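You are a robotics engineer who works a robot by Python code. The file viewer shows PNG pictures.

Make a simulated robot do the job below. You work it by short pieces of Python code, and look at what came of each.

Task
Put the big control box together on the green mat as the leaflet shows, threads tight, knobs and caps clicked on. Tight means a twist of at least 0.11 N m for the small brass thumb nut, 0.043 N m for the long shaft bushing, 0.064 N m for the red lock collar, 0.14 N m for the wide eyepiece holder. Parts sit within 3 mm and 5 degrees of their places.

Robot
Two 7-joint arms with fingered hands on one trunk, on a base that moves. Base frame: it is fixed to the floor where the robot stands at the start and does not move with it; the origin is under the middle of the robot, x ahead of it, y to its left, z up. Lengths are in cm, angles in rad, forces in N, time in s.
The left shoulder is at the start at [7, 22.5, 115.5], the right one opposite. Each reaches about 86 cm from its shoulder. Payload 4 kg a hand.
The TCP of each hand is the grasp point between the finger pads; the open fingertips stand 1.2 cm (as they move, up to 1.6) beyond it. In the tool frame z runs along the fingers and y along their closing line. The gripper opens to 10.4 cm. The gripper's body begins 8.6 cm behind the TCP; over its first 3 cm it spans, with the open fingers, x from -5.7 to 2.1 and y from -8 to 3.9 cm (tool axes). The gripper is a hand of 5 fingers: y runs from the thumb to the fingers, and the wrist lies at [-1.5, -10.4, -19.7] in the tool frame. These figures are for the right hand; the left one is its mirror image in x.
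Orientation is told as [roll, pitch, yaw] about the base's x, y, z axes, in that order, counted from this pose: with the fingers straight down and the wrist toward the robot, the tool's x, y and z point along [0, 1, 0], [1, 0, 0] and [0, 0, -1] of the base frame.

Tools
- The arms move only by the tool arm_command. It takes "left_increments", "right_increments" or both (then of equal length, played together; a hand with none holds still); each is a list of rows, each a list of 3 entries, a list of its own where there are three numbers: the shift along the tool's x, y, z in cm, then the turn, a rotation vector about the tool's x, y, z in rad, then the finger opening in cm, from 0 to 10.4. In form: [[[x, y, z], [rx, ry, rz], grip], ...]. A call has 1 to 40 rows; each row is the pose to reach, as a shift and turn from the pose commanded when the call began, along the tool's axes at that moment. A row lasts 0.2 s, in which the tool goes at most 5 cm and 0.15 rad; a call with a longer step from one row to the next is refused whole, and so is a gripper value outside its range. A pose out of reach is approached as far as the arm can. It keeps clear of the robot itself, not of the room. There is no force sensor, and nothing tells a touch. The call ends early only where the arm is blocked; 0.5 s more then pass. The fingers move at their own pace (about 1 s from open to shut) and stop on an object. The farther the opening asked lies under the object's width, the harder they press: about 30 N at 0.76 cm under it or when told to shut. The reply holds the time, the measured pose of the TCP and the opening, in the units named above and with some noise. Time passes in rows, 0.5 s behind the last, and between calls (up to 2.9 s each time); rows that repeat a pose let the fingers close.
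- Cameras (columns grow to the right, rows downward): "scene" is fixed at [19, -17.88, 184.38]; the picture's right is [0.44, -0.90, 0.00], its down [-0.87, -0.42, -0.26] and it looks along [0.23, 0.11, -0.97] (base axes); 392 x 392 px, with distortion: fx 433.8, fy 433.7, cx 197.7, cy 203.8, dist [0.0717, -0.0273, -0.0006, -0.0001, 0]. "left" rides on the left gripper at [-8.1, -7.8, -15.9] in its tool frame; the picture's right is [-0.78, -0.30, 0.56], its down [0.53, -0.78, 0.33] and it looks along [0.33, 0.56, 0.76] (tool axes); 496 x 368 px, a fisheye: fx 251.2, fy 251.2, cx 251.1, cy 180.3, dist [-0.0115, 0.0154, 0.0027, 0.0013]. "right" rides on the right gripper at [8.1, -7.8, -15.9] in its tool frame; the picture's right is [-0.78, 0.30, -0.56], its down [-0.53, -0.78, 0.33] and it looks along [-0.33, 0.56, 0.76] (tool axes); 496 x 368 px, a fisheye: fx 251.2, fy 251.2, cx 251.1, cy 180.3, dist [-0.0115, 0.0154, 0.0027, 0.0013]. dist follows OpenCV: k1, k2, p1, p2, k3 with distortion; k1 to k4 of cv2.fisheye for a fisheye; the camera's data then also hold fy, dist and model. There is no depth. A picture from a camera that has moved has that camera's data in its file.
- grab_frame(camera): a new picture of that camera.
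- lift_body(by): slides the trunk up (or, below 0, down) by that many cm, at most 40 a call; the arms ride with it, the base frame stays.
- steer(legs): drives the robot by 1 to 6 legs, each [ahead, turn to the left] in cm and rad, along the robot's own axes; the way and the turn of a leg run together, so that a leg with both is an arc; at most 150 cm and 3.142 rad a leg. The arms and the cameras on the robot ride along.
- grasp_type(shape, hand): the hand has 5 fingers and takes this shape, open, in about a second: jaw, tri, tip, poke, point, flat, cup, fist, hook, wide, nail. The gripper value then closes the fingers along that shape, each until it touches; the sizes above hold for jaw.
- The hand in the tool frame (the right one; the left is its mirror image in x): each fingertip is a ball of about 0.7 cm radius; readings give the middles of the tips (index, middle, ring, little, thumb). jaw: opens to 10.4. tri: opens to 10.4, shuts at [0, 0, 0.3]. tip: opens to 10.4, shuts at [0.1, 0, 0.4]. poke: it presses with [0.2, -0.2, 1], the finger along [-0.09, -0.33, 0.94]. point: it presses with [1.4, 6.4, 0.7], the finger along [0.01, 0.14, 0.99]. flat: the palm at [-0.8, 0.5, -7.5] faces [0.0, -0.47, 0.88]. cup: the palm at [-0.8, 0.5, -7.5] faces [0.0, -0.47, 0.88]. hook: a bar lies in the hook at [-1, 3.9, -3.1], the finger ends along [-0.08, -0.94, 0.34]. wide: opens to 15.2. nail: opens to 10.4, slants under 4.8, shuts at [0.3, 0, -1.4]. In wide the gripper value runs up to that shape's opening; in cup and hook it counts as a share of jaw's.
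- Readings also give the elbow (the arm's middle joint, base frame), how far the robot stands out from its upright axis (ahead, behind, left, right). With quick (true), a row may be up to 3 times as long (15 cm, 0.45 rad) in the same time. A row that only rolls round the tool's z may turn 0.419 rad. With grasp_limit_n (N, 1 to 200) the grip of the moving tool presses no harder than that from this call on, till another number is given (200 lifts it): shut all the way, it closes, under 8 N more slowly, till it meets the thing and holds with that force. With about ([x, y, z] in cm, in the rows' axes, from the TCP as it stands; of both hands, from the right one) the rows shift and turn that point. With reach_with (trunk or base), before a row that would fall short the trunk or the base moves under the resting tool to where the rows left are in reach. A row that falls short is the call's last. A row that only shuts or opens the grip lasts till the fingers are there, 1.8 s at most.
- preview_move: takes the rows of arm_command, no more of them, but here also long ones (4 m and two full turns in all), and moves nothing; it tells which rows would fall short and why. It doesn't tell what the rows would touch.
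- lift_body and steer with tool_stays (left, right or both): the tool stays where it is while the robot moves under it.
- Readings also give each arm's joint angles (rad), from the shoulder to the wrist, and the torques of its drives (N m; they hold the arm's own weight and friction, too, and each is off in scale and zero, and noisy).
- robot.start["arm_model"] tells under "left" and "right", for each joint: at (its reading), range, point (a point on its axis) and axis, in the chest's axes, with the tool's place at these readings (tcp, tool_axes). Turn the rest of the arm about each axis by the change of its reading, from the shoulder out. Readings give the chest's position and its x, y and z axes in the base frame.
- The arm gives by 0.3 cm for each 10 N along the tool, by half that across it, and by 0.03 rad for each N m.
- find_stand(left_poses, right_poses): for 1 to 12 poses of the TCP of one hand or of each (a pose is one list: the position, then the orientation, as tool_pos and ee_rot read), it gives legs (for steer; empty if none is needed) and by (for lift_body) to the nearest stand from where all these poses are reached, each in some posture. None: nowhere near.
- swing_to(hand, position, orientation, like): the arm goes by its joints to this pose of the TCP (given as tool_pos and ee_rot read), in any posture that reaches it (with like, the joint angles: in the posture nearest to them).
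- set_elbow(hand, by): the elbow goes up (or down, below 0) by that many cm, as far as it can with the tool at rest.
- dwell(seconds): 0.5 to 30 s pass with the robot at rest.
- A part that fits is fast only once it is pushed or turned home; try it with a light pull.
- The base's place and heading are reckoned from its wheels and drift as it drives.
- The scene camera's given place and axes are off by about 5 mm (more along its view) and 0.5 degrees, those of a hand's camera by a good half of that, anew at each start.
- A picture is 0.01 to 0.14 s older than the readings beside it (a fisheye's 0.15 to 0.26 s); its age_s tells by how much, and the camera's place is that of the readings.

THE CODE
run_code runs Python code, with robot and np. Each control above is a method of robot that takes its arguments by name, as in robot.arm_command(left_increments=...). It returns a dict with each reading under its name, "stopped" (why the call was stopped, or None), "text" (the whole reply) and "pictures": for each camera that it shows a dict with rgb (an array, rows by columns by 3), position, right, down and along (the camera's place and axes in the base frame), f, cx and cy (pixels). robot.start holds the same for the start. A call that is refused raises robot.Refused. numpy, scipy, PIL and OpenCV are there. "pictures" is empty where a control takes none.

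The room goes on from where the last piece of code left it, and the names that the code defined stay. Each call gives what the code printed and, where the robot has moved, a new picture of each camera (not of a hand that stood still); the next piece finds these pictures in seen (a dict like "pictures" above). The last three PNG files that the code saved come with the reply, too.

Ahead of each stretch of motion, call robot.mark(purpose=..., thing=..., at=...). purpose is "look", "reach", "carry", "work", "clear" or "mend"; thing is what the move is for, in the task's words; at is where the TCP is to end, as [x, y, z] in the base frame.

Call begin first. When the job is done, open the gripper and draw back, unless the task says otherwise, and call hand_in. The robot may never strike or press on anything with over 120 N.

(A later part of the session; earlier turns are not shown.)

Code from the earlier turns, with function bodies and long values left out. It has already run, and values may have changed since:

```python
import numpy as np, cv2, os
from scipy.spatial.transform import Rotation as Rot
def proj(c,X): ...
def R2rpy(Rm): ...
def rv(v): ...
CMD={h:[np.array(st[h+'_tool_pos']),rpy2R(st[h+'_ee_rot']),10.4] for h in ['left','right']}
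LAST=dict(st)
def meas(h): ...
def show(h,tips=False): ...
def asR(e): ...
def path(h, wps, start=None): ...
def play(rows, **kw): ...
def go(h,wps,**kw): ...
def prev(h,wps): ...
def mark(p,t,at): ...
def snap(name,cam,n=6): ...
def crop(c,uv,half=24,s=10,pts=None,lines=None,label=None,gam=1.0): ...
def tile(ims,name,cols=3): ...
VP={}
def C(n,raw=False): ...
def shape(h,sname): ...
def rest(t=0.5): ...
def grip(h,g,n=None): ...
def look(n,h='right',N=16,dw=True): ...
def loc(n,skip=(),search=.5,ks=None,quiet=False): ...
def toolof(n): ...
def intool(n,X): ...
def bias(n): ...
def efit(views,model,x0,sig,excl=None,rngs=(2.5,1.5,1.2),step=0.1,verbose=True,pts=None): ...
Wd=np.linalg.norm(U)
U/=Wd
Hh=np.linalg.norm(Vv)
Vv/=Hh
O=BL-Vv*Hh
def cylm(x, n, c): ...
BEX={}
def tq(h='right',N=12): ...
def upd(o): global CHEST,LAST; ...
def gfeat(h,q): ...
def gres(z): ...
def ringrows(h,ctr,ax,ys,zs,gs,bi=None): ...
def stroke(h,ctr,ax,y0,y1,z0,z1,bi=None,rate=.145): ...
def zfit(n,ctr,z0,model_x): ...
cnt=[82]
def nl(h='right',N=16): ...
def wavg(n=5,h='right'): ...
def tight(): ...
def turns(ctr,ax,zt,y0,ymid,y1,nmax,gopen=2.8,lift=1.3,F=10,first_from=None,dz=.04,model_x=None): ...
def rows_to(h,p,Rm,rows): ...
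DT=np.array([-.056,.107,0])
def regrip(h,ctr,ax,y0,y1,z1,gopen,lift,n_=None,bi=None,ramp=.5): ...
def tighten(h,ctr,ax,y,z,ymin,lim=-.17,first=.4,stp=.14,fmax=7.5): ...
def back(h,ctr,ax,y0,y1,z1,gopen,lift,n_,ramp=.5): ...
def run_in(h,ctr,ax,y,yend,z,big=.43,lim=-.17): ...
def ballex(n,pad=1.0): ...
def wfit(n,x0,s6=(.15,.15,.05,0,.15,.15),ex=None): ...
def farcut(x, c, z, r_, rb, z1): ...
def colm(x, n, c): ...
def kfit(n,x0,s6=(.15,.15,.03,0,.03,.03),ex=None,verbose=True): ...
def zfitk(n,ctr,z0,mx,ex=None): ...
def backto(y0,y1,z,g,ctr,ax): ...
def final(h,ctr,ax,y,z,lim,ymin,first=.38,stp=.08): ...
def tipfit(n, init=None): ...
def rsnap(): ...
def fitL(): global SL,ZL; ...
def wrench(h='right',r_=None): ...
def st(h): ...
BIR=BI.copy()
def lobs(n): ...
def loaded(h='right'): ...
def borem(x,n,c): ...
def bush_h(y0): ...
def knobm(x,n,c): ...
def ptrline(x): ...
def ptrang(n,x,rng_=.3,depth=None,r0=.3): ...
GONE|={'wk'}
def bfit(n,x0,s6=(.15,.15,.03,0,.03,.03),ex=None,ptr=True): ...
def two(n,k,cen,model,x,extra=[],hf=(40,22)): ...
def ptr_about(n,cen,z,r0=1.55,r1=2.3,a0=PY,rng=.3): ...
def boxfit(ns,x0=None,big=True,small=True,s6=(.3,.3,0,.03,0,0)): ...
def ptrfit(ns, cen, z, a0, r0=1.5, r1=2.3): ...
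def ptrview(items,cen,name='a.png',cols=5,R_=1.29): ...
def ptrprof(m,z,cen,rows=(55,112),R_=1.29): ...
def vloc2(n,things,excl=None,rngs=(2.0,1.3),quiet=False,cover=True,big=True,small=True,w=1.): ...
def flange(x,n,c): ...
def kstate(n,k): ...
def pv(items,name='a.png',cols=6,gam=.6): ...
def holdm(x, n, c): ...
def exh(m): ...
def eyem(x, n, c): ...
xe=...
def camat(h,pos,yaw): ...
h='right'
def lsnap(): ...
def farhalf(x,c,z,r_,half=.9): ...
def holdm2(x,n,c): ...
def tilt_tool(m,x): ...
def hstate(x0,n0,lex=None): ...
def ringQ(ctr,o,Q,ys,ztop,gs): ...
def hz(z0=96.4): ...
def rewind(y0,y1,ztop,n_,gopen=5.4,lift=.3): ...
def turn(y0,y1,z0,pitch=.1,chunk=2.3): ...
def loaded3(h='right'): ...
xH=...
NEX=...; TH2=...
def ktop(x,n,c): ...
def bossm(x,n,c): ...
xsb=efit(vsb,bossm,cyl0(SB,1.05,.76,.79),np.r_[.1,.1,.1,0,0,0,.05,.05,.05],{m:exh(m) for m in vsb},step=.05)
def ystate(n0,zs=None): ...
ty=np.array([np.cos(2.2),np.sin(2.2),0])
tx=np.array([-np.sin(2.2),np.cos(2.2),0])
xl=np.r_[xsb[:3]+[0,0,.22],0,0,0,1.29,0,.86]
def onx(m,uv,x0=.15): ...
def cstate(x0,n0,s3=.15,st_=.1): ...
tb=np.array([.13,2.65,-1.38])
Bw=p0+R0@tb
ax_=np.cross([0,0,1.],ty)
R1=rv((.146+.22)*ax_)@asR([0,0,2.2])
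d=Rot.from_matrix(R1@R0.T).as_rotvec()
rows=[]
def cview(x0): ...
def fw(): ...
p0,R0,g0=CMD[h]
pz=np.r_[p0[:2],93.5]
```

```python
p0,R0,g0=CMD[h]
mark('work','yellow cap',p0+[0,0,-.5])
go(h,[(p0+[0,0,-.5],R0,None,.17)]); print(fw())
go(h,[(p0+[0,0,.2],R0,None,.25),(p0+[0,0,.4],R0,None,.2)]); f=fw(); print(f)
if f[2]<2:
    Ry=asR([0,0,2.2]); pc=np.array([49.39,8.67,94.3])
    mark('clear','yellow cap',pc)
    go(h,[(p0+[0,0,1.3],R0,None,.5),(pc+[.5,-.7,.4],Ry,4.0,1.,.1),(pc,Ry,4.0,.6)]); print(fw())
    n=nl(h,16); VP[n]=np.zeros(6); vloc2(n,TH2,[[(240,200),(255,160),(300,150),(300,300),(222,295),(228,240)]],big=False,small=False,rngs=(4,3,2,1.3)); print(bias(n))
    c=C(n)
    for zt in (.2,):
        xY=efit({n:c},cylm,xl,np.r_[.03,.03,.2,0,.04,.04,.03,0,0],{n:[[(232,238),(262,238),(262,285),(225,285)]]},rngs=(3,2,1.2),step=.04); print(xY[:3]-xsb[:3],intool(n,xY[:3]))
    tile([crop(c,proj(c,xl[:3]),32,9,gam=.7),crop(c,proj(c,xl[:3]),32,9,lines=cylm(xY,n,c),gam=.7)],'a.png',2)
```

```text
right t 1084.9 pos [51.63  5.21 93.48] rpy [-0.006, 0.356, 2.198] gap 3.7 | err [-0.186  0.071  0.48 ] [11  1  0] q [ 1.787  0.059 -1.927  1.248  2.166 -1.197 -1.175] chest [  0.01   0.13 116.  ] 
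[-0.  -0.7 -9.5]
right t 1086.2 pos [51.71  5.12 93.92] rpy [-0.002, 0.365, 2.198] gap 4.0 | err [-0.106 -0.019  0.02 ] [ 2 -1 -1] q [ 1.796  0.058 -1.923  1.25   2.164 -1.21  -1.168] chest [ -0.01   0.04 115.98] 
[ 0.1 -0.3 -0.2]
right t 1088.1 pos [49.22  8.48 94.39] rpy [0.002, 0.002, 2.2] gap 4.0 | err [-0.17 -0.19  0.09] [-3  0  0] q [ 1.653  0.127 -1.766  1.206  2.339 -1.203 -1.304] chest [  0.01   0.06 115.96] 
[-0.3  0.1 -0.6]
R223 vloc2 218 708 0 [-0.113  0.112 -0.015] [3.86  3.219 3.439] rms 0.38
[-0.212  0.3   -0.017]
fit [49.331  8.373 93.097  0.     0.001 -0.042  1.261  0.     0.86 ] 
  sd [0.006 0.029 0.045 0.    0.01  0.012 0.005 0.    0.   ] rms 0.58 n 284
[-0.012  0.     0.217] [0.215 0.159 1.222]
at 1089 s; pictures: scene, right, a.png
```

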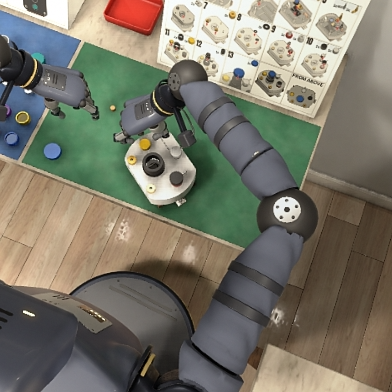

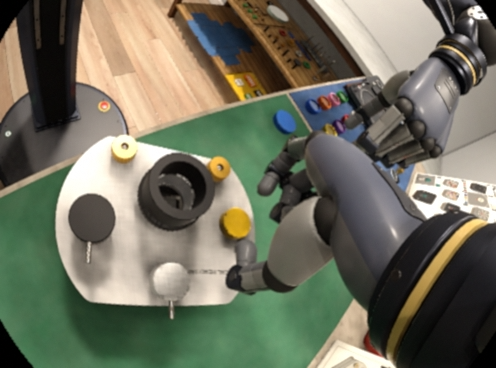

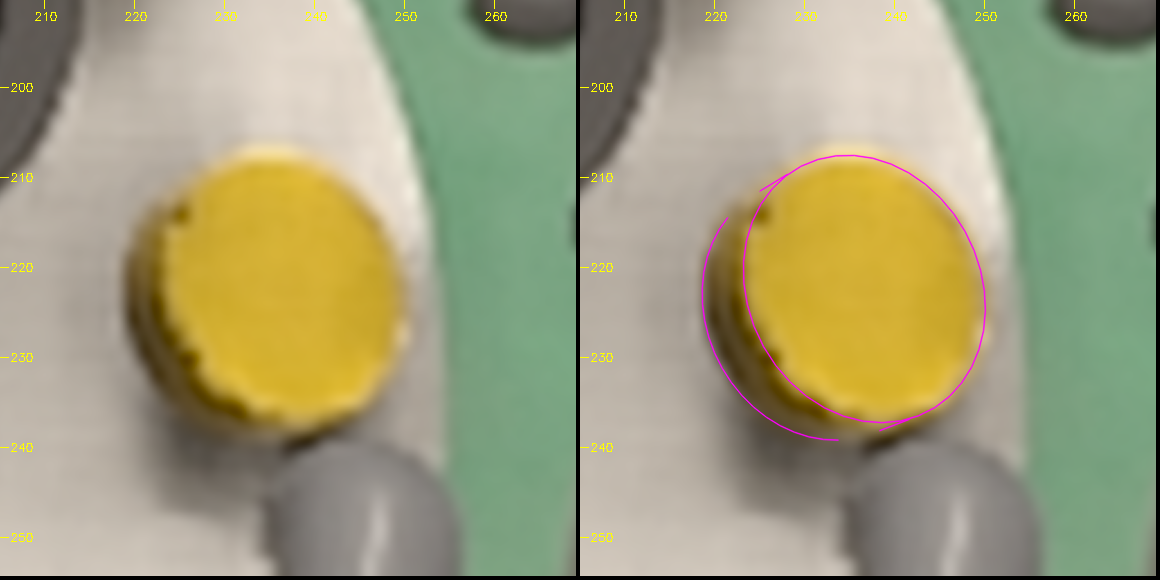

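```python
mark('work','yellow cap',[49.2,8.4,93.5])
shape(h,'tri')
Rq=rv(-.035*ax_)@asR([0,0,2.2]); bi_=np.array([-.21,.25,-.02])
oy=np.array([.0,.14,.42])
pq=xY[:3]-Rq@oy+bi_; print(pq)
go(h,[(pq+[0,0,1.1],Rq,4.4,.4),(pq+[0,0,1.1],Rq,3.8)])
n=nl(h,16); VP[n]=np.zeros(6); vloc2(n,TH2,[[(225,200),(240,160),(300,150),(300,300),(215,295),(215,245)]],big=False,small=False,rngs=(4,3,2,1.3)); print(bias(n),intool(n,xY[:3])); st(h)
c=C(n); tile([crop(c,proj(c,xl[:3]),60,7,lines=cylm(xY,n,c),gam=.7)],'a.png',2)
```

```text
right t 1089.5 pos [49.25  8.49 94.4 ] rpy [0.002, 0.002, 2.198] gap 9.31 | err [-0.14 -0.18  0.1 ] [-3  0 -2] q [ 1.653  0.127 -1.766  1.206  2.339 -1.201 -1.304] chest [  0.03   0.05 115.96] 
   tips [[0.83, 5.96, 0.2], [-0.89, 5.16, 0.47], [-2.52, -0.69, -5.51], [-3.7, -0.86, -6.25], [0.08, -5.85, 0.21]]
[49.212  8.498 93.492]
right t 1091.5 pos [49.23  8.4  94.64] rpy [0.0, -0.033, 2.201] gap 3.8 | err [ 0.018 -0.098  0.048] [-2 -1  1] q [ 1.649  0.145 -1.768  1.21   2.375 -1.197 -1.332] chest [  0.14   0.02 115.9 ] 
R224 vloc2 213 707 0 [-0.006  0.197  0.061] [3.039 4.132 4.118] rms 0.35
[-0.249  0.28   0.025] [0.015 0.144 1.476]
t 1092.0 yaw 2.20 cmd [49.21  8.5  94.59] err [ 0.02 -0.09  0.05] Ftool [-0.2  0.   0.2] Mz 0.007 tq7 -0.03 gap 3.88 tips [ 0.85  2.63  0.42 -0.94  2.55  0.42 -0.01 -2.76  0.32]
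at 1092 s; pictures: scene, a.png
```

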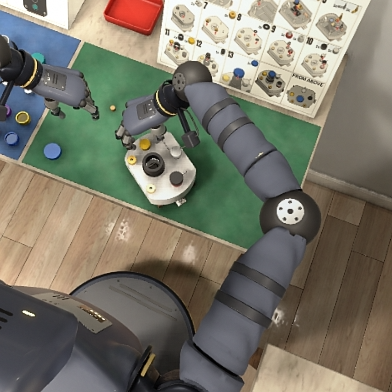

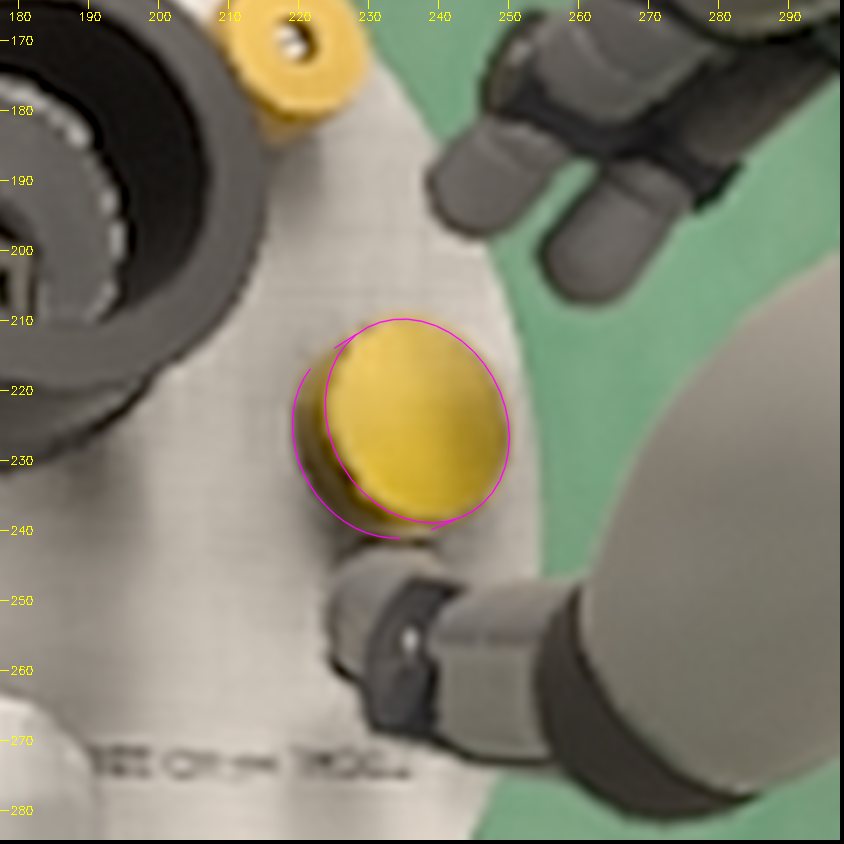

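```python
p0,R0,g0=CMD[h]
pq=p0+[0,0,-1.12]
go(h,[(pq+[0,0,.3],R0,3.6,.45),(pq,R0,3.5,.15)]); print(fw())
grip(h,0.,6); print(fw())
go(h,[(pq+[0,0,.22],R0,None,.11)]); print(fw()); st(h)
rest(); print(fw()); st(h)
cnt[0]+=1; n='R%d'%cnt[0]; snap(n,h,16); VP[n]=np.zeros(6); vloc2(n,TH2,[[(225,200),(240,160),(300,150),(300,300),(215,295),(215,245)]],big=False,small=False,rngs=(4,3,2,1.3)); print(bias(n),intool(n,xY[:3]))
c=C(n); tile([crop(c,proj(c,xl[:3]),32,9,gam=.7),crop(c,proj(c,xl[:3]),32,9,lines=cylm(xY,n,c),gam=.7)],'a.png',2)
```

```text
right t 1093.2 pos [49.24  8.52 93.53] rpy [0.0, -0.033, 2.199] gap 3.47 | err [0.028 0.022 0.058] [-2 -1 -1] q [ 1.628  0.141 -1.77   1.204  2.36  -1.187 -1.339] chest [  0.12   0.02 115.91] 
[ 0.1  0.4 -1.9]
right t 1094.5 pos [49.07  8.55 94.13] rpy [-0.006, -0.034, 2.2] gap 0.75 | err [-0.142  0.052  0.658] [ 3 -5  0] q [ 1.635  0.141 -1.766  1.206  2.365 -1.189 -1.335] chest [ -0.1    0.08 116.  ] 
   tips [[0.94, 0.86, 0.4], [-0.86, 1.01, 0.43], [-2.54, -0.72, -5.54], [-3.65, -0.83, -6.05], [0.06, -1.43, 0.3]]
[  0.7  -0.2 -10.8]
right t 1095.4 pos [49.05  8.38 94.06] rpy [-0.001, -0.035, 2.201] gap 0.4 | err [-0.162 -0.118  0.368] [ 1 -1  1] q [ 1.635  0.143 -1.765  1.208  2.365 -1.192 -1.333] chest [ -0.05   0.09 115.98] 
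[ 0.1  0.1 -8.7]
t 1095.4 yaw 2.20 cmd [49.21  8.5  93.69] err [-0.16 -0.12  0.37] Ftool [ 0.1 -0.2  8.7] Mz 0.044 tq7 -0.13 gap 0.4 tips [ 0.8   0.27  0.19 -0.91  0.45  0.21  0.08 -0.46 -0.03]
[ 0.4 -0.7 -7.8]
t 1095.9 yaw 2.20 cmd [49.21  8.5  93.69] err [-0.16 -0.1   0.38] Ftool [ 0.5 -1.   7.7] Mz -0.002 tq7 -0.08 gap 0.35 tips [ 0.8   0.27  0.19 -0.95  0.22  0.18  0.08 -0.46 -0.03]
R225 vloc2 211 713 0 [ 0.112  0.105 -0.035] [2.833 3.751 4.875] rms 0.35
[-0.153  0.166 -0.387] [0.005 0.013 0.983]
at 1096 s; pictures: scene, right, a.png
```

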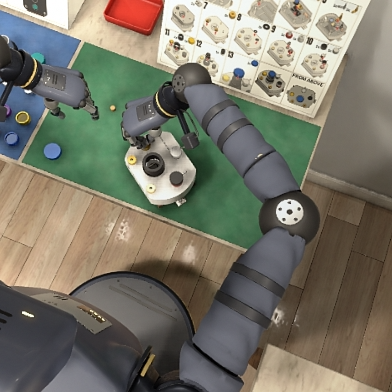

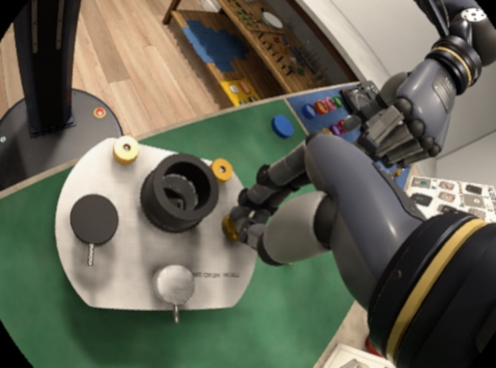

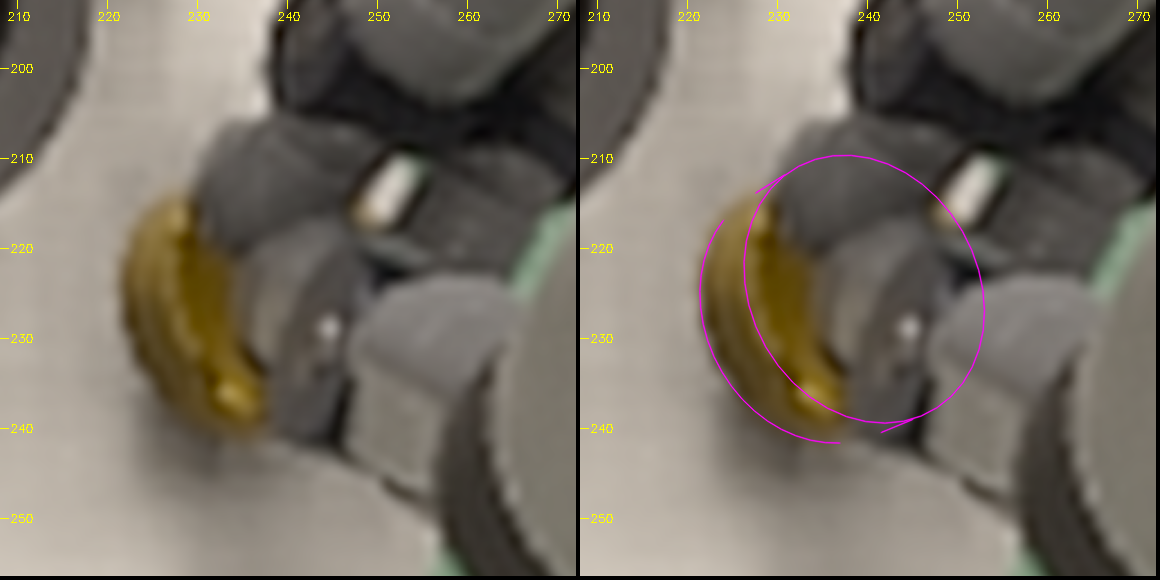

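```python
p0,R0,g0=CMD[h]
go(h,[(np.r_[p0[:2],94.15],R0,None,.23)],grasp_limit_n=2); print(fw(),LAST['right_fingertips'])
for z in (94.4,94.65,94.9):
    play({h:[(np.r_[p0[:2],z],R0,0.)]}); f=fw(); print(z,f,meas(h)[0],np.array(LAST['right_fingertips'])[[0,1,4]].ravel())
    if f[2]>2.5: break
cnt[0]+=1; n='R%d'%cnt[0]; look(n,h,16); print(fw()); VP[n]=np.zeros(6); vloc2(n,TH2,[[(225,200),(240,160),(300,150),(300,300),(215,295),(215,245)]],big=False,small=False,rngs=(4,3,2,1.3)); print(bias(n),intool(n,xY[:3]))
c=C(n); tile([crop(c,proj(c,xl[:3]),32,9,gam=.7),crop(c,proj(c,xl[:3]),32,9,lines=cylm(xY,n,c),gam=.7)],'a.png',2)
```

```text
right t 1096.8 pos [49.07  8.38 94.27] rpy [-0.002, -0.031, 2.201] gap 0.21 | err [-0.142 -0.118  0.12 ] [-2 -4  1] q [ 1.637  0.143 -1.761  1.21   2.363 -1.196 -1.328] chest [  0.01   0.1  116.06] 
[-0.1  0.  -2.1] [[0.77, 0.4, 0.36], [-0.93, 0.43, 0.19], [-2.5, -0.64, -6.08], [-3.65, -0.69, -6.72], [0.03, -0.48, 0.07]]
94.4 [ 0.3 -0.1  0.5] [49.11  8.41 94.41] [ 0.77  0.4   0.36 -0.83  0.53  0.33  0.08 -0.7   0.28]
94.65 [-0.1 -0.3  0.1] [49.28  8.47 94.68] [ 0.9   0.27  0.46 -0.94  0.41  0.47 -0.01 -0.64  0.31]
94.9 [-0.1 -0.4  0.3] [49.15  8.46 94.95] [ 0.9   0.27  0.46 -0.94  0.41  0.47 -0.01 -0.64  0.31]
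[-0.  -0.3 -0.2]
R226 vloc2 216 716 0 [-0.022  0.028  0.018] [4.039 3.839 4.478] rms 0.36
[-0.193  0.225  0.016] [0.001 0.053 1.791]
at 1099 s; pictures: scene, right, a.png
```

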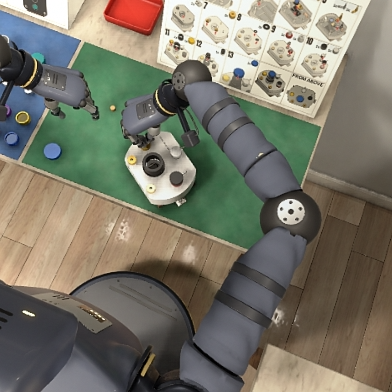

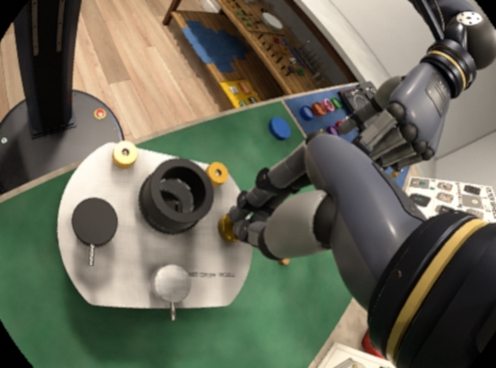

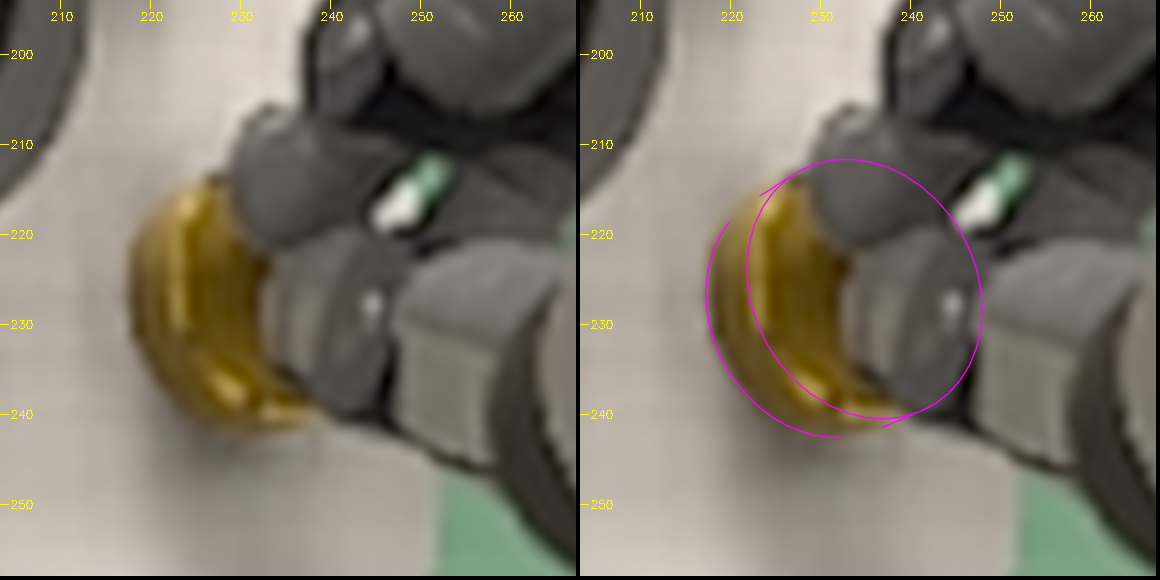

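```python
print(CMD['right'][0], R2rpy(CMD['right'][1]), LAST['time_s'], LAST['right_shape'])
h='right'; Ry=asR([0,0,2.2]); oy=np.array([.25,-.02,-1.15]); bi_=np.array([-.21,.25,0.])
pq=xY[:3]-Ry@oy+bi_; print(pq)
mark('work','yellow cap',pq)
shape(h,'nail')
go(h,[(pq+[0,0,2.6],Ry,4.0,.25),(pq+[0,0,1.3],Ry,3.8,.65)])
n=nl(h,16); VP[n]=np.zeros(6); vloc2(n,TH2,[[(228,200),(250,165),(300,150),(300,300),(222,295),(226,240)]],big=False,small=False,rngs=(4,3,2,1.3)); print(bias(n),intool(n,xY[:3])); st(h)
c=C(n); tile([crop(c,proj(c,xl[:3]),50,8,lines=cylm(xY,n,c),gam=.7)],'a.png',2)
```

```text
[49.212  8.498 94.9  ] [ 0.    -0.035  2.2  ] 1099.3 tri
[49.311  8.787 91.947]
right t 1100.2 pos [49.16  8.45 94.95] rpy [-0.002, -0.031, 2.201] gap 9.6 | err [-0.052 -0.048  0.05 ] [-2 -4  1] q [ 1.646  0.145 -1.752  1.211  2.363 -1.204 -1.319] chest [  0.03   0.11 116.06] 
   tips [[0.22, 5.38, 0.44], [-0.96, -0.61, -4.37], [-2.42, -0.81, -5.62], [-3.54, -0.81, -6.14], [0.07, -5.52, 0.33]]
right t 1101.7 pos [49.27  8.84 93.27] rpy [-0.001, -0.001, 2.2] gap 4.21 | err [-0.041  0.053  0.023] [1 0 0] q [ 1.641  0.124 -1.791  1.204  2.347 -1.175 -1.326] chest [ -0.05   0.01 115.96] 
R227 vloc2 211 694 0 [-0.01   0.179 -0.091] [2.995 2.01  3.207] rms 0.36
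[-0.219  0.263  0.055] [ 0.249 -0.005  0.095]
t 1102.2 yaw 2.20 cmd [49.31  8.79 93.25] err [ 0.03 -0.03 -0.09] Ftool [ 0.1 -0.2  0.2] Mz 0.018 tq7 -0.04 gap 3.91 tips [ 0.17  2.59 -1.46  0.07 -2.63 -1.49]
at 1102 s; pictures: scene, right, a.png
```

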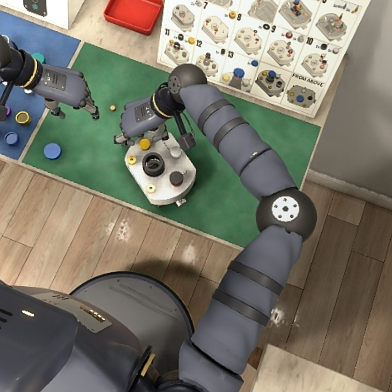

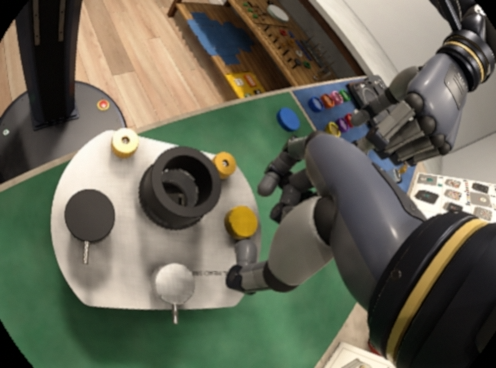

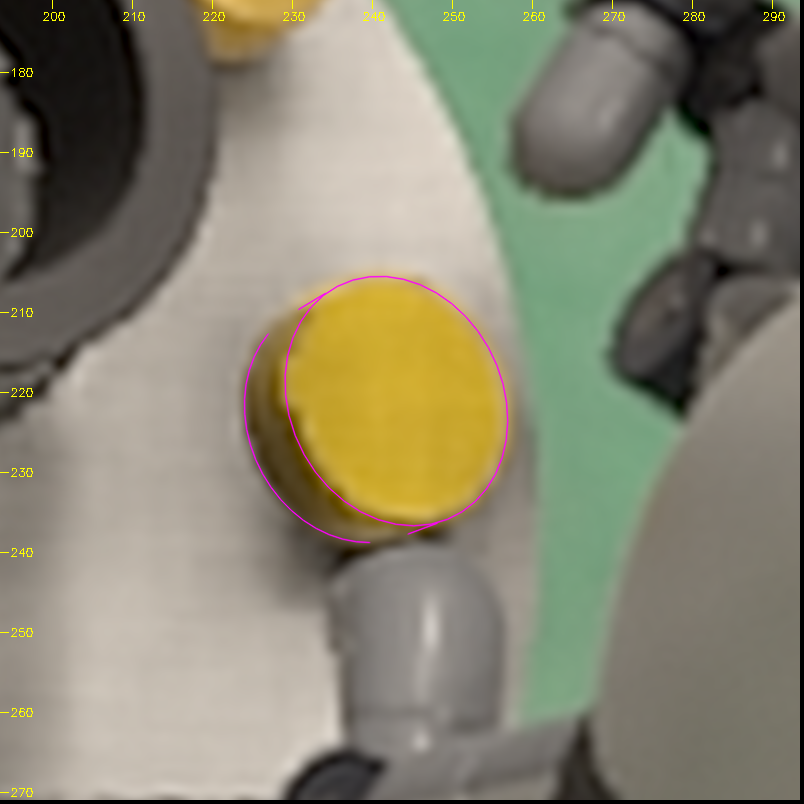

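```python
p0,R0,g0=CMD[h]
pq=p0+[0,0,-1.36]
go(h,[(pq+[0,0,.3],R0,None,.55),(pq,R0,None,.15)]); print(fw())
grip(h,0.,5); f0=fw(); print(f0)
if LAST['right_finger_gap']>1.6:
    go(h,[(pq+[0,0,.2],R0,None,.1)]); print(fw()); st(h)
cnt[0]+=1; n='R%d'%cnt[0]; look(n,h,16); print(fw()); st(h); VP[n]=np.zeros(6); vloc2(n,TH2,NEX,big=False,small=False,rngs=(4,3,2,1.3)); print(bias(n),intool(n,xY[:3]))
c=C(n); tile([crop(c,proj(c,xl[:3]),32,9,gam=.7),crop(c,proj(c,xl[:3]),32,9,lines=cylm(xY,n,c),gam=.7)],'a.png',2)
```

```text
right t 1103.2 pos [49.32  8.78 91.86] rpy [-0.003, -0.001, 2.2] gap 3.9 | err [ 0.009 -0.007 -0.027] [ 3 -2  0] q [ 1.616  0.124 -1.794  1.203  2.33  -1.161 -1.333] chest [ -0.04  -0.   115.98] 
[-0.4 -0.1 -0.3]
right t 1104.7 pos [49.37  8.61 91.9 ] rpy [-0.003, -0.001, 2.198] gap 2.01 | err [ 0.059 -0.177  0.013] [ 3 -2 -2] q [ 1.616  0.122 -1.794  1.201  2.332 -1.162 -1.333] chest [ -0.03  -0.   115.98] 
   tips [[0.34, 1.64, -1.44], [-0.88, -0.4, -5.13], [-2.49, -0.69, -5.94], [-3.59, -0.67, -6.4], [0.22, -2.02, -1.52]]
[ 0.9  0.2 -0.9]
right t 1105.4 pos [49.23  8.69 91.98] rpy [-0.001, -0.001, 2.2] gap 1.93 | err [-0.081 -0.097 -0.107] [1 0 0] q [ 1.618  0.122 -1.792  1.199  2.33  -1.164 -1.332] chest [  0.    -0.02 115.97] 
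[-0.2  1.6  0.6]
t 1105.4 yaw 2.20 cmd [49.31  8.79 92.09] err [-0.08 -0.1  -0.11] Ftool [-0.2  1.6 -0.6] Mz -0.001 tq7 0.0 gap 1.93 tips [ 0.35  1.6  -1.28  0.27 -1.87 -1.39]
[-0.2  2.   0. ]
t 1105.9 yaw 2.20 cmd [49.31  8.79 92.09] err [-0.08 -0.1  -0.1 ] Ftool [-0.2  2.  -0. ] Mz -0.016 tq7 0.01 gap 1.92 tips [ 0.35  1.6  -1.28  0.27 -1.87 -1.39]
R228 vloc2 211 672 0 [-0.072  0.213 -0.004] [2.13  0.252 3.714] rms 0.35
[-0.223  0.267  0.119] [ 0.25   0.009 -1.129]
at 1106 s; pictures: scene, right, a.png
```

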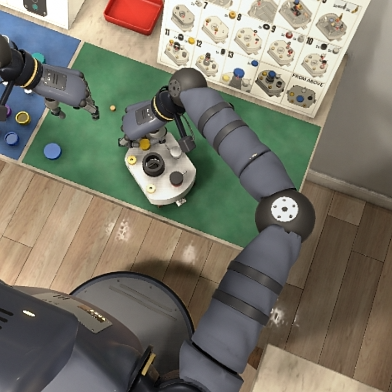

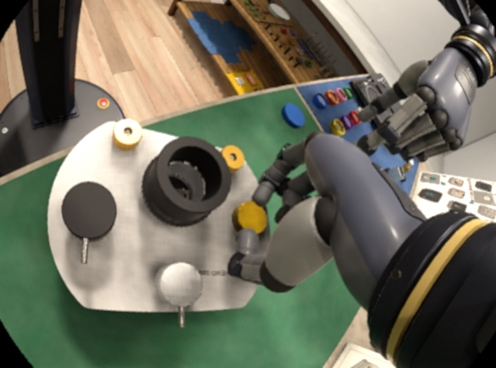

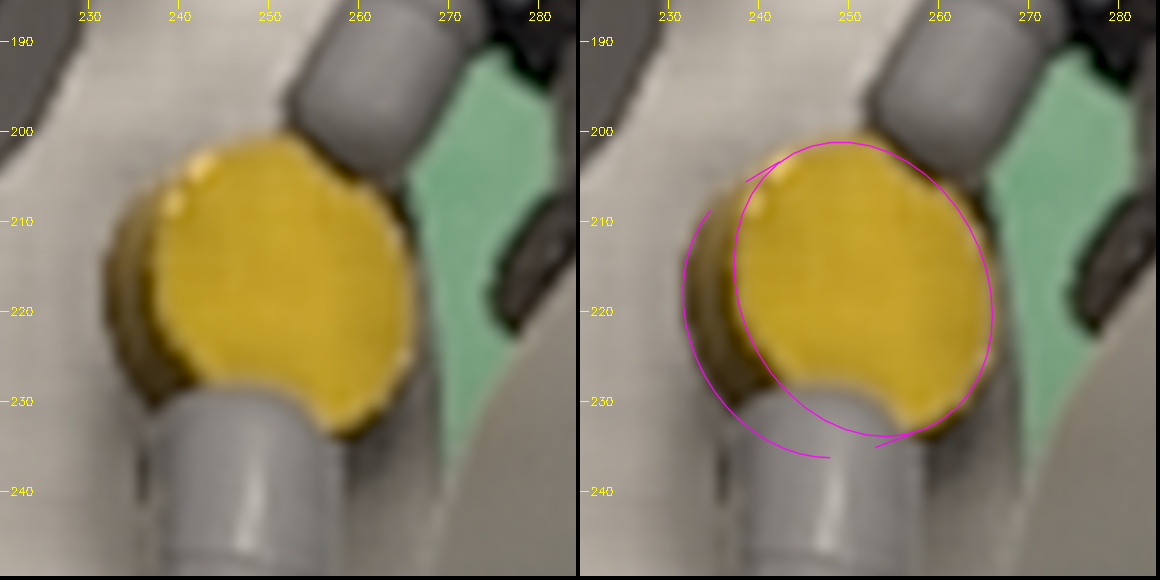

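```python
p0,R0,g0=CMD[h]
go(h,[(p0-.06*ty+[0,0,.25],R0,None,.125)]); print(fw()); st(h)
cnt[0]+=1; n='R%d'%cnt[0]; snap(n,h,16); VP[n]=np.zeros(6); vloc2(n,TH2,NEX,big=False,small=False,rngs=(4,3,2,1.3)); print(bias(n),intool(n,xY[:3]))
c=C(n); tile([crop(c,proj(c,xl[:3]),32,9,gam=.7),crop(c,proj(c,xl[:3]),32,9,lines=cylm(xY,n,c),gam=.7)],'a.png',2)
```

```text
right t 1106.8 pos [49.36  8.81 92.16] rpy [-0.001, -0.001, 2.2] gap 1.88 | err [ 0.013  0.072 -0.177] [1 0 0] q [ 1.62   0.124 -1.789  1.201  2.332 -1.168 -1.332] chest [  0.    -0.   115.97] 
[0.2 0.1 2.9]
t 1106.8 yaw 2.20 cmd [49.35  8.74 92.34] err [ 0.01  0.07 -0.18] Ftool [ 0.2  0.1 -2.9] Mz -0.018 tq7 0.04 gap 1.88 tips [ 0.35  1.6  -1.28  0.27 -1.87 -1.39]
R229 vloc2 211 669 0 [-0.029  0.115  0.077] [4.041 0.773 4.779] rms 0.35
[-0.182  0.241  0.236] [ 0.232  0.024 -0.995]
at 1107 s; pictures: scene, a.png
```

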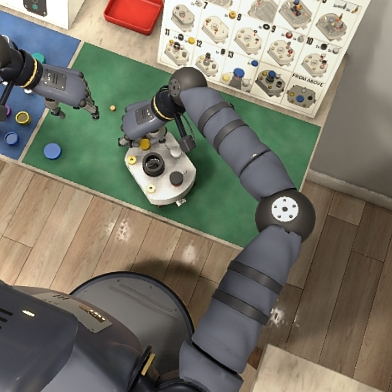

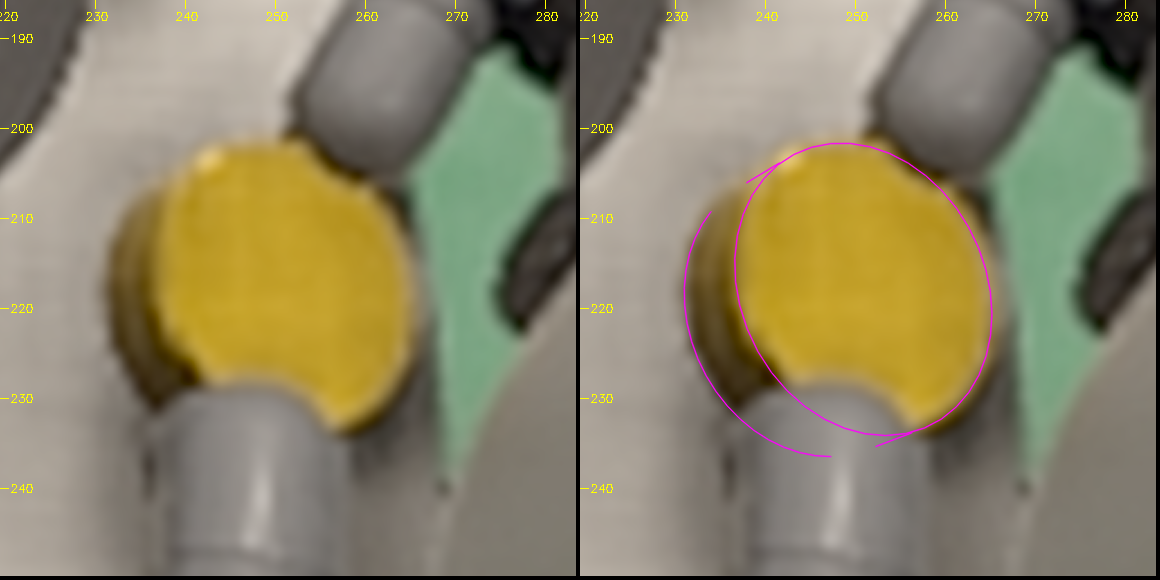

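```python
p0,R0,g0=CMD[h]
mark('clear','yellow cap',np.r_[p0[:2],97])
go(h,[(np.r_[p0[:2],92.0],R0,0.,.2),(None,None,2.5),(None,None,3.1),(None,None,3.8)],grasp_limit_n=4); f=fw(); print(f); st(h)
if np.abs(f).max()<3 and LAST['right_finger_gap']>3.2:
    go(h,[(np.r_[p0[:2],93.6],R0,3.9,.8),(np.r_[p0[:2],97],R0,4.4,1.7)]); print(fw())
    n=nl(h,16); VP[n]=np.zeros(6); vloc2(n,TH2,[[(235,200),(250,165),(300,150),(300,300),(222,295),(226,245)]],big=False,small=False,rngs=(4,3,2,1.3))
    c=C(n); x=efit({n:c},cylm,xY,np.r_[.03,.03,.2,0,.04,.04,0,0,0],{n:[[(232,238),(262,238),(262,285),(225,285)]]},rngs=(3,2,1.2),step=.04); print(x[:3]-xsb[:3])
    tile([crop(c,proj(c,xl[:3]),32,9,gam=.7),crop(c,proj(c,xl[:3]),32,9,lines=cylm(xY,n,c),gam=.7)],'a.png',2)
nrm=np.cross(U,Vv); nrm/=np.linalg.norm(nrm); print(O,U,Vv,Wd,Hh,nrm)
for yaw in (1.2,1.6,2.0,2.4):
    Rk=asR([0,0,yaw]); P=np.array([[x_0,y_0,z_0] for x_0 in(-5.8,2.4) for y_0 in(-6.8,5.5) for z_0 in(-3,-12.9)]+[[0,3.8,1.3],[0,-3.8,1.3],[8.1,-7.8,-15.9],[-1.5,-10.4,-19.7]])@Rk.T+[66.4,-4.3,90.85]
    print(yaw,np.round(np.abs((P-O)@nrm).min(),1))
```

```text
right t 1108.7 pos [49.24  8.72 92.1 ] rpy [-0.003, -0.001, 2.2] gap 3.81 | err [-0.107 -0.018  0.1  ] [ 3 -2  0] q [ 1.614  0.122 -1.789  1.197  2.328 -1.166 -1.333] chest [ -0.03   0.01 115.98] 
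[ 0.1 -0.1  0.2]
t 1108.7 yaw 2.20 cmd [49.35  8.74 92.  ] err [-0.11 -0.02  0.1 ] Ftool [ 0.1 -0.1 -0.2] Mz -0.012 tq7 -0.01 gap 3.81 tips [ 0.24  2.63 -1.36  0.21 -2.7  -1.54]
right t 1110.0 pos [49.3   8.84 97.02] rpy [-0.003, -0.001, 2.2] gap 4.41 | err [-0.047  0.102  0.02 ] [ 3 -2  0] q [ 1.698  0.131 -1.756  1.211  2.37  -1.223 -1.29 ] chest [ -0.03  -0.   115.94] 
[ 0.3 -0.7  0.7]
R230 vloc2 258 691 0 [-0.02   0.142 -0.044] [3.315 5.353 2.848] rms 0.37
fit [49.29   8.362 93.152  0.     0.008 -0.044  1.261  0.     0.86 ] 
  sd [0.006 0.021 0.041 0.    0.01  0.013 0.    0.    0.   ] rms 0.58 n 285
[-0.053 -0.011  0.272]
[ 87.35   18.943 112.531] [ 0.082 -0.997 -0.   ] [-0.494 -0.04  -0.868] 41.732827465328576 29.942227408758523 [ 0.865  0.071 -0.496]
1.2 3.9
1.6 5.2
2.0 3.8
2.4 2.8
at 1110 s; pictures: scene, right, a.png
```

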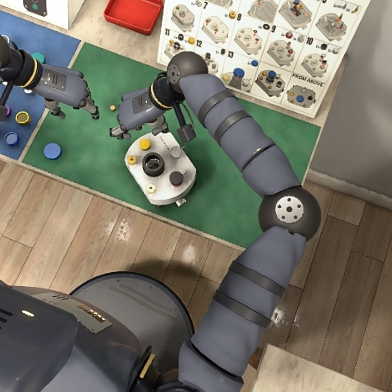

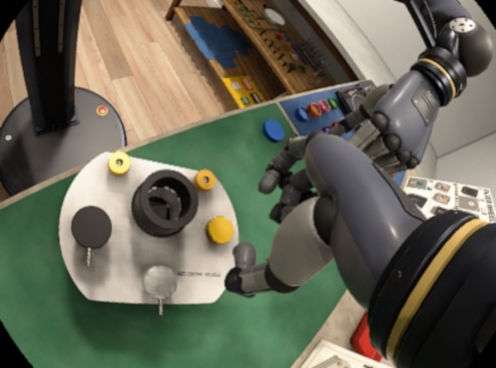

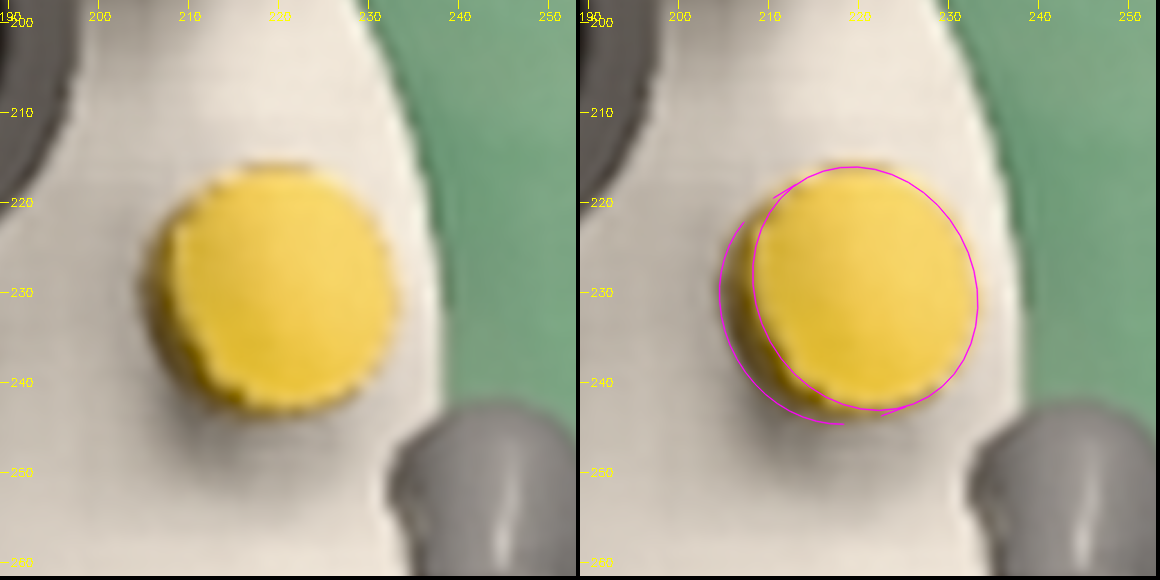

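```python
BEX['ycap']=(xY[:3].copy(),1.35,92.1,93.15)
ye=1.75; Re=asR([0,0,ye]); oe=np.array([.03,.1,-.45])
pe=xe[:3]-Re@oe+BIR+Re@DT
mark('reach','eyepiece',pe)
wps=[([53,6.5,98],[0,0,2.1],6.,3.),(pe+[-1.5,1,5.5],Re,9.)]
if prev(h,wps+[(pe,Re,5.)]):
    go(h,wps); shape(h,'tri')
    go(h,[(pe+[0,0,4],Re,6.0,1.),(pe+[0,0,2.8],Re,5.2,.6)])
    n=nl(h,16); loc(n); print('bias',bias(n)); show(h,True)
    xe1=efit({n:C(n)},eyem,xe,np.r_[.2,.2,.02,0,0,0,np.zeros(6)],{n:[[(215,249),(262,249),(262,290),(215,290)]]},rngs=(3,1.5,1.2),step=.06); print(intool(n,xe1[:3]))
    c=C(n); tile([crop(c,proj(c,xe1[:3]),55,7,gam=.55),crop(c,proj(c,xe1[:3]),55,7,lines=eyem(xe1,n,c),gam=.55)],'a.png',2)
```

```text
preview right every row is in reach
right t 1112.3 pos [64.63 -3.31 96.15] rpy [0.001, 0.0, 1.753] gap 8.85 | err [-0.199 -0.095 -0.122] [0 1 3] q [ 1.625  0.171 -1.759  0.674  2.374 -1.33  -1.36 ] chest [  0.04   0.01 116.31] 
right t 1113.2 pos [64.69 -3.31 96.4 ] rpy [-0.002, 0.005, 1.753] gap 10.12 | err [-0.139 -0.095  0.128] [-5 -3  3] q [ 1.627  0.171 -1.759  0.675  2.372 -1.328 -1.36 ] chest [  0.01  -0.01 116.31] 
   tips [[0.83, 5.8, 0.3], [-0.9, 5.64, 0.55], [-2.49, -0.79, -5.47], [-3.64, -0.76, -6.23], [-0.02, -5.88, 0.22]]
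right t 1114.7 pos [66.21 -4.26 93.56] rpy [-0.002, 0.005, 1.753] gap 5.28 | err [-0.119 -0.045 -0.012] [-5 -3  3] q [ 1.56   0.094 -1.738  0.468  2.358 -1.389 -1.471] chest [ -0.    -0.02 116.31] 
R231 feats 2 view corr [ 0.051 -0.034  0.026] [ 1.766  1.608 -1.456] rms 0.18
bias [-0.088  0.291  0.004]
right t 1115.2 pos [66.23 -4.26 93.57] rpy [-0.001, 0.003, 1.749] gap 5.13 | err [-0.099 -0.045 -0.002] [-3 -2 -1] q [ 1.56   0.093 -1.738  0.468  2.358 -1.388 -1.471] chest [ -0.    -0.01 116.31] 
   tips [[0.91, 3.32, 0.34], [-0.91, 3.39, 0.33], [-2.47, -0.7, -5.63], [-3.56, -0.74, -6.2], [0.0, -3.35, 0.34]]
fit [66.343 -4.269 91.269  0.     0.     0.     1.769  0.701  3.142  1.585  5.1    1.777] 
  sd [0.006 0.008 0.016 0.    0.    0.    0.    0.    0.    0.    0.    0.   ] rms 0.49 n 435
[0.035 0.255 2.299]
at 1115 s; pictures: scene, right, a.png
```

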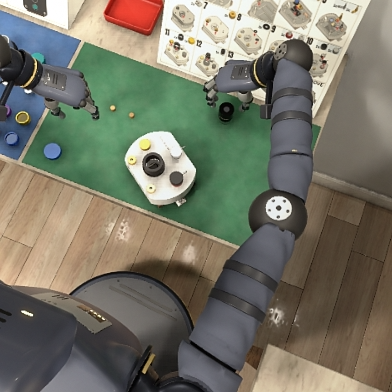

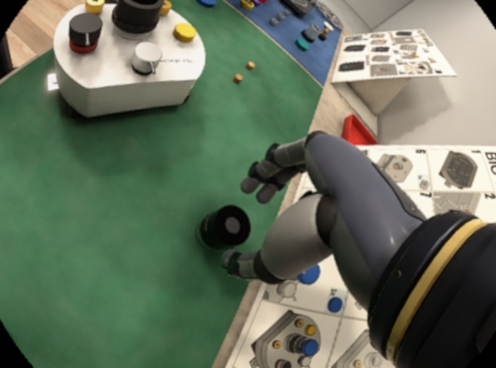

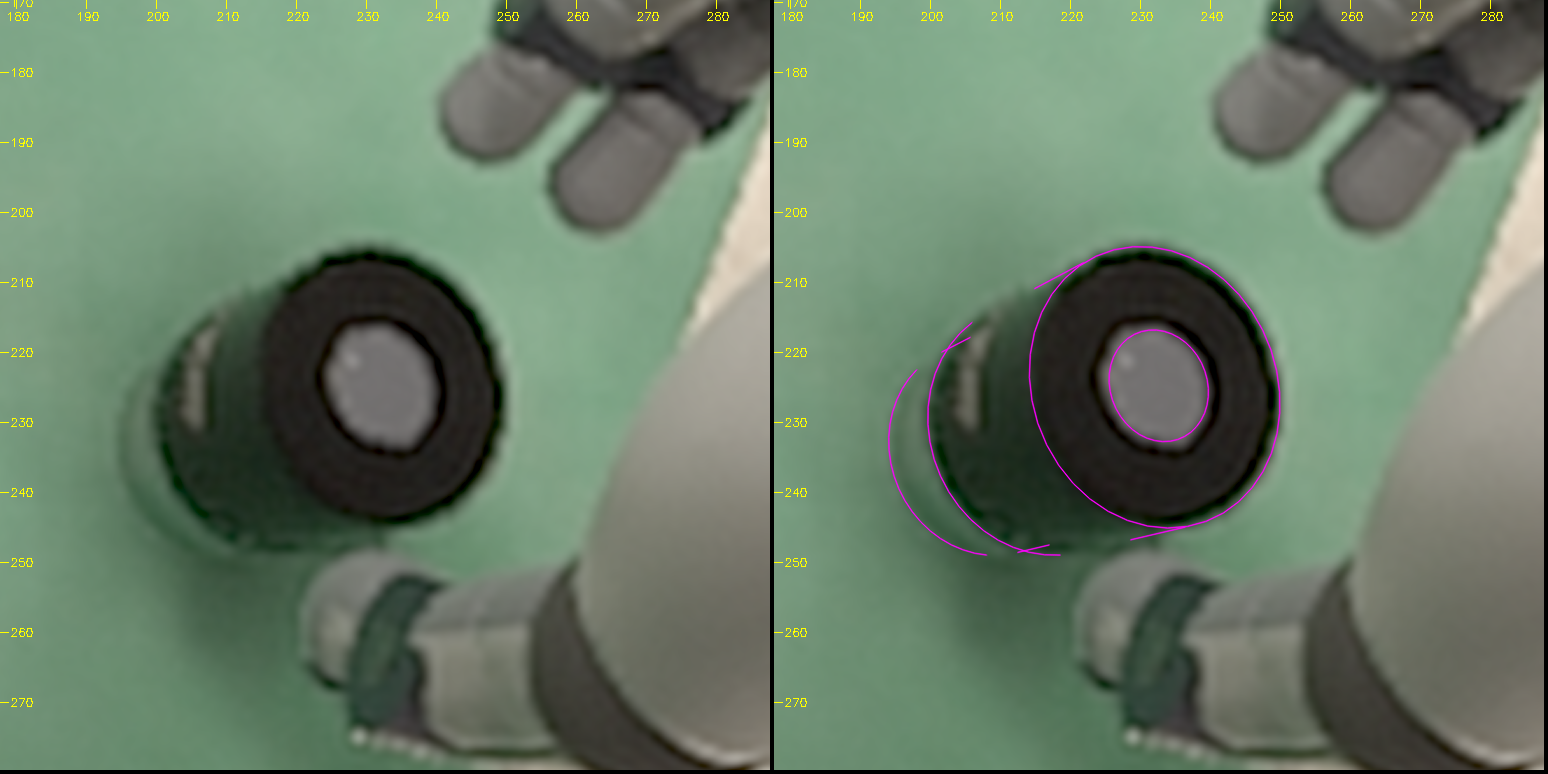

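```python
p0,R0,_=CMD[h]
pe=p0+R0@[0,.17,2.9]
go(h,[(pe+[0,0,1.6],R0,5.0,1.),(pe+[0,0,.5],R0,4.8,1.),(pe,R0,4.6,.5)]); st(h)
grip(h,0.,10); st(h)
GONE.add('lens')
mark('carry','eyepiece',xH[:3]+[0,0,2.6])
go(h,[(pe+[0,0,.8],R0,None,.8),(pe+[-.5,0,3.5],R0,None,1.5)])
ne=nl(h,16); loc(ne); st(h)
xp=xe1.copy(); xp[:3]=(toolof(ne)@np.r_[.04,.1,-.6,1])[:3]
EEX=[[(222,240),(232,235),(246,237),(256,243),(262,262),(262,285),(215,285)],[(264,190),(300,180),(300,285),(264,285)]]
xeh=efit({ne:C(ne)},eyem,xp,np.r_[.2,.2,.05,0,.04,.04,np.zeros(6)],{ne:EEX},rngs=(3,1.5,1.2),step=.06); print(intool(ne,xeh[:3]),tilt_tool(ne,xeh))
c=C(ne); tile([crop(c,proj(c,xeh[:3]),55,7,gam=.55),crop(c,proj(c,xeh[:3]),55,7,lines=eyem(xeh,ne,c),gam=.55)],'a.png',2)
```

```text
right t 1116.4 pos [66.24 -4.14 90.74] rpy [-0.001, 0.003, 1.749] gap 4.47 | err [-0.058 -0.092  0.068] [-3 -2 -1] q [ 1.511  0.077 -1.726  0.438  2.337 -1.365 -1.501] chest [  0.01  -0.01 116.31] 
t 1116.4 yaw 1.75 cmd [66.3  -4.05 90.67] err [-0.06 -0.09  0.07] Ftool [-0.4  0.1  0.6] Mz 0.032 tq7 -0.06 gap 4.47 tips [ 0.87  2.92  0.46 -0.83  3.    0.38 -0.01 -3.02  0.31]
right t 1117.9 pos [66.25 -4.15 90.76] rpy [-0.001, 0.003, 1.749] gap 2.96 | err [-0.048 -0.102  0.088] [-3 -2 -1] q [ 1.511  0.077 -1.726  0.44   2.337 -1.365 -1.501] chest [ -0.    -0.   116.31] 
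   tips [[0.94, 2.07, 0.39], [-0.97, 2.06, 0.41], [-2.48, -0.69, -6.02], [-3.65, -0.69, -6.54], [-0.04, -2.4, 0.31]]
t 1117.9 yaw 1.75 cmd [66.3  -4.05 90.67] err [-0.05 -0.1   0.09] Ftool [ 0.5 -0.3 -0. ] Mz -0.033 tq7 0.03 gap 2.96 tips [ 0.94  2.07  0.39 -0.97  2.06  0.41 -0.04 -2.4   0.31]
right t 1119.0 pos [65.67 -4.18 94.23] rpy [-0.001, 0.003, 1.749] gap 2.87 | err [-0.128 -0.132  0.058] [-3 -2 -1] q [ 1.583  0.131 -1.756  0.557  2.37  -1.358 -1.431] chest [  0.01  -0.01 116.26] 
R232 feats 2 view corr [ 0.072  0.008 -0.01 ] [-0.498  2.637 -1.72 ] rms 0.08
t 1119.5 yaw 1.75 cmd [65.8  -4.05 94.17] err [-0.11 -0.12  0.06] Ftool [0.1 0.2 0. ] Mz 0.004 tq7 -0.01 gap 2.9 tips [ 0.89  2.11  0.49 -0.77  2.07  0.43 -0.04 -2.4   0.31]
fit [65.843 -4.327 94.709  0.     0.013 -0.022  1.769  0.701  3.142  1.585  5.1    1.777] 
  sd [0.012 0.019 0.029 0.    0.003 0.003 0.    0.    0.    0.    0.    0.   ] rms 0.48 n 308
[ 0.108 -0.034 -0.581] [-0.018  0.011  1.   ]
at 1120 s; pictures: scene, right, a.png
```

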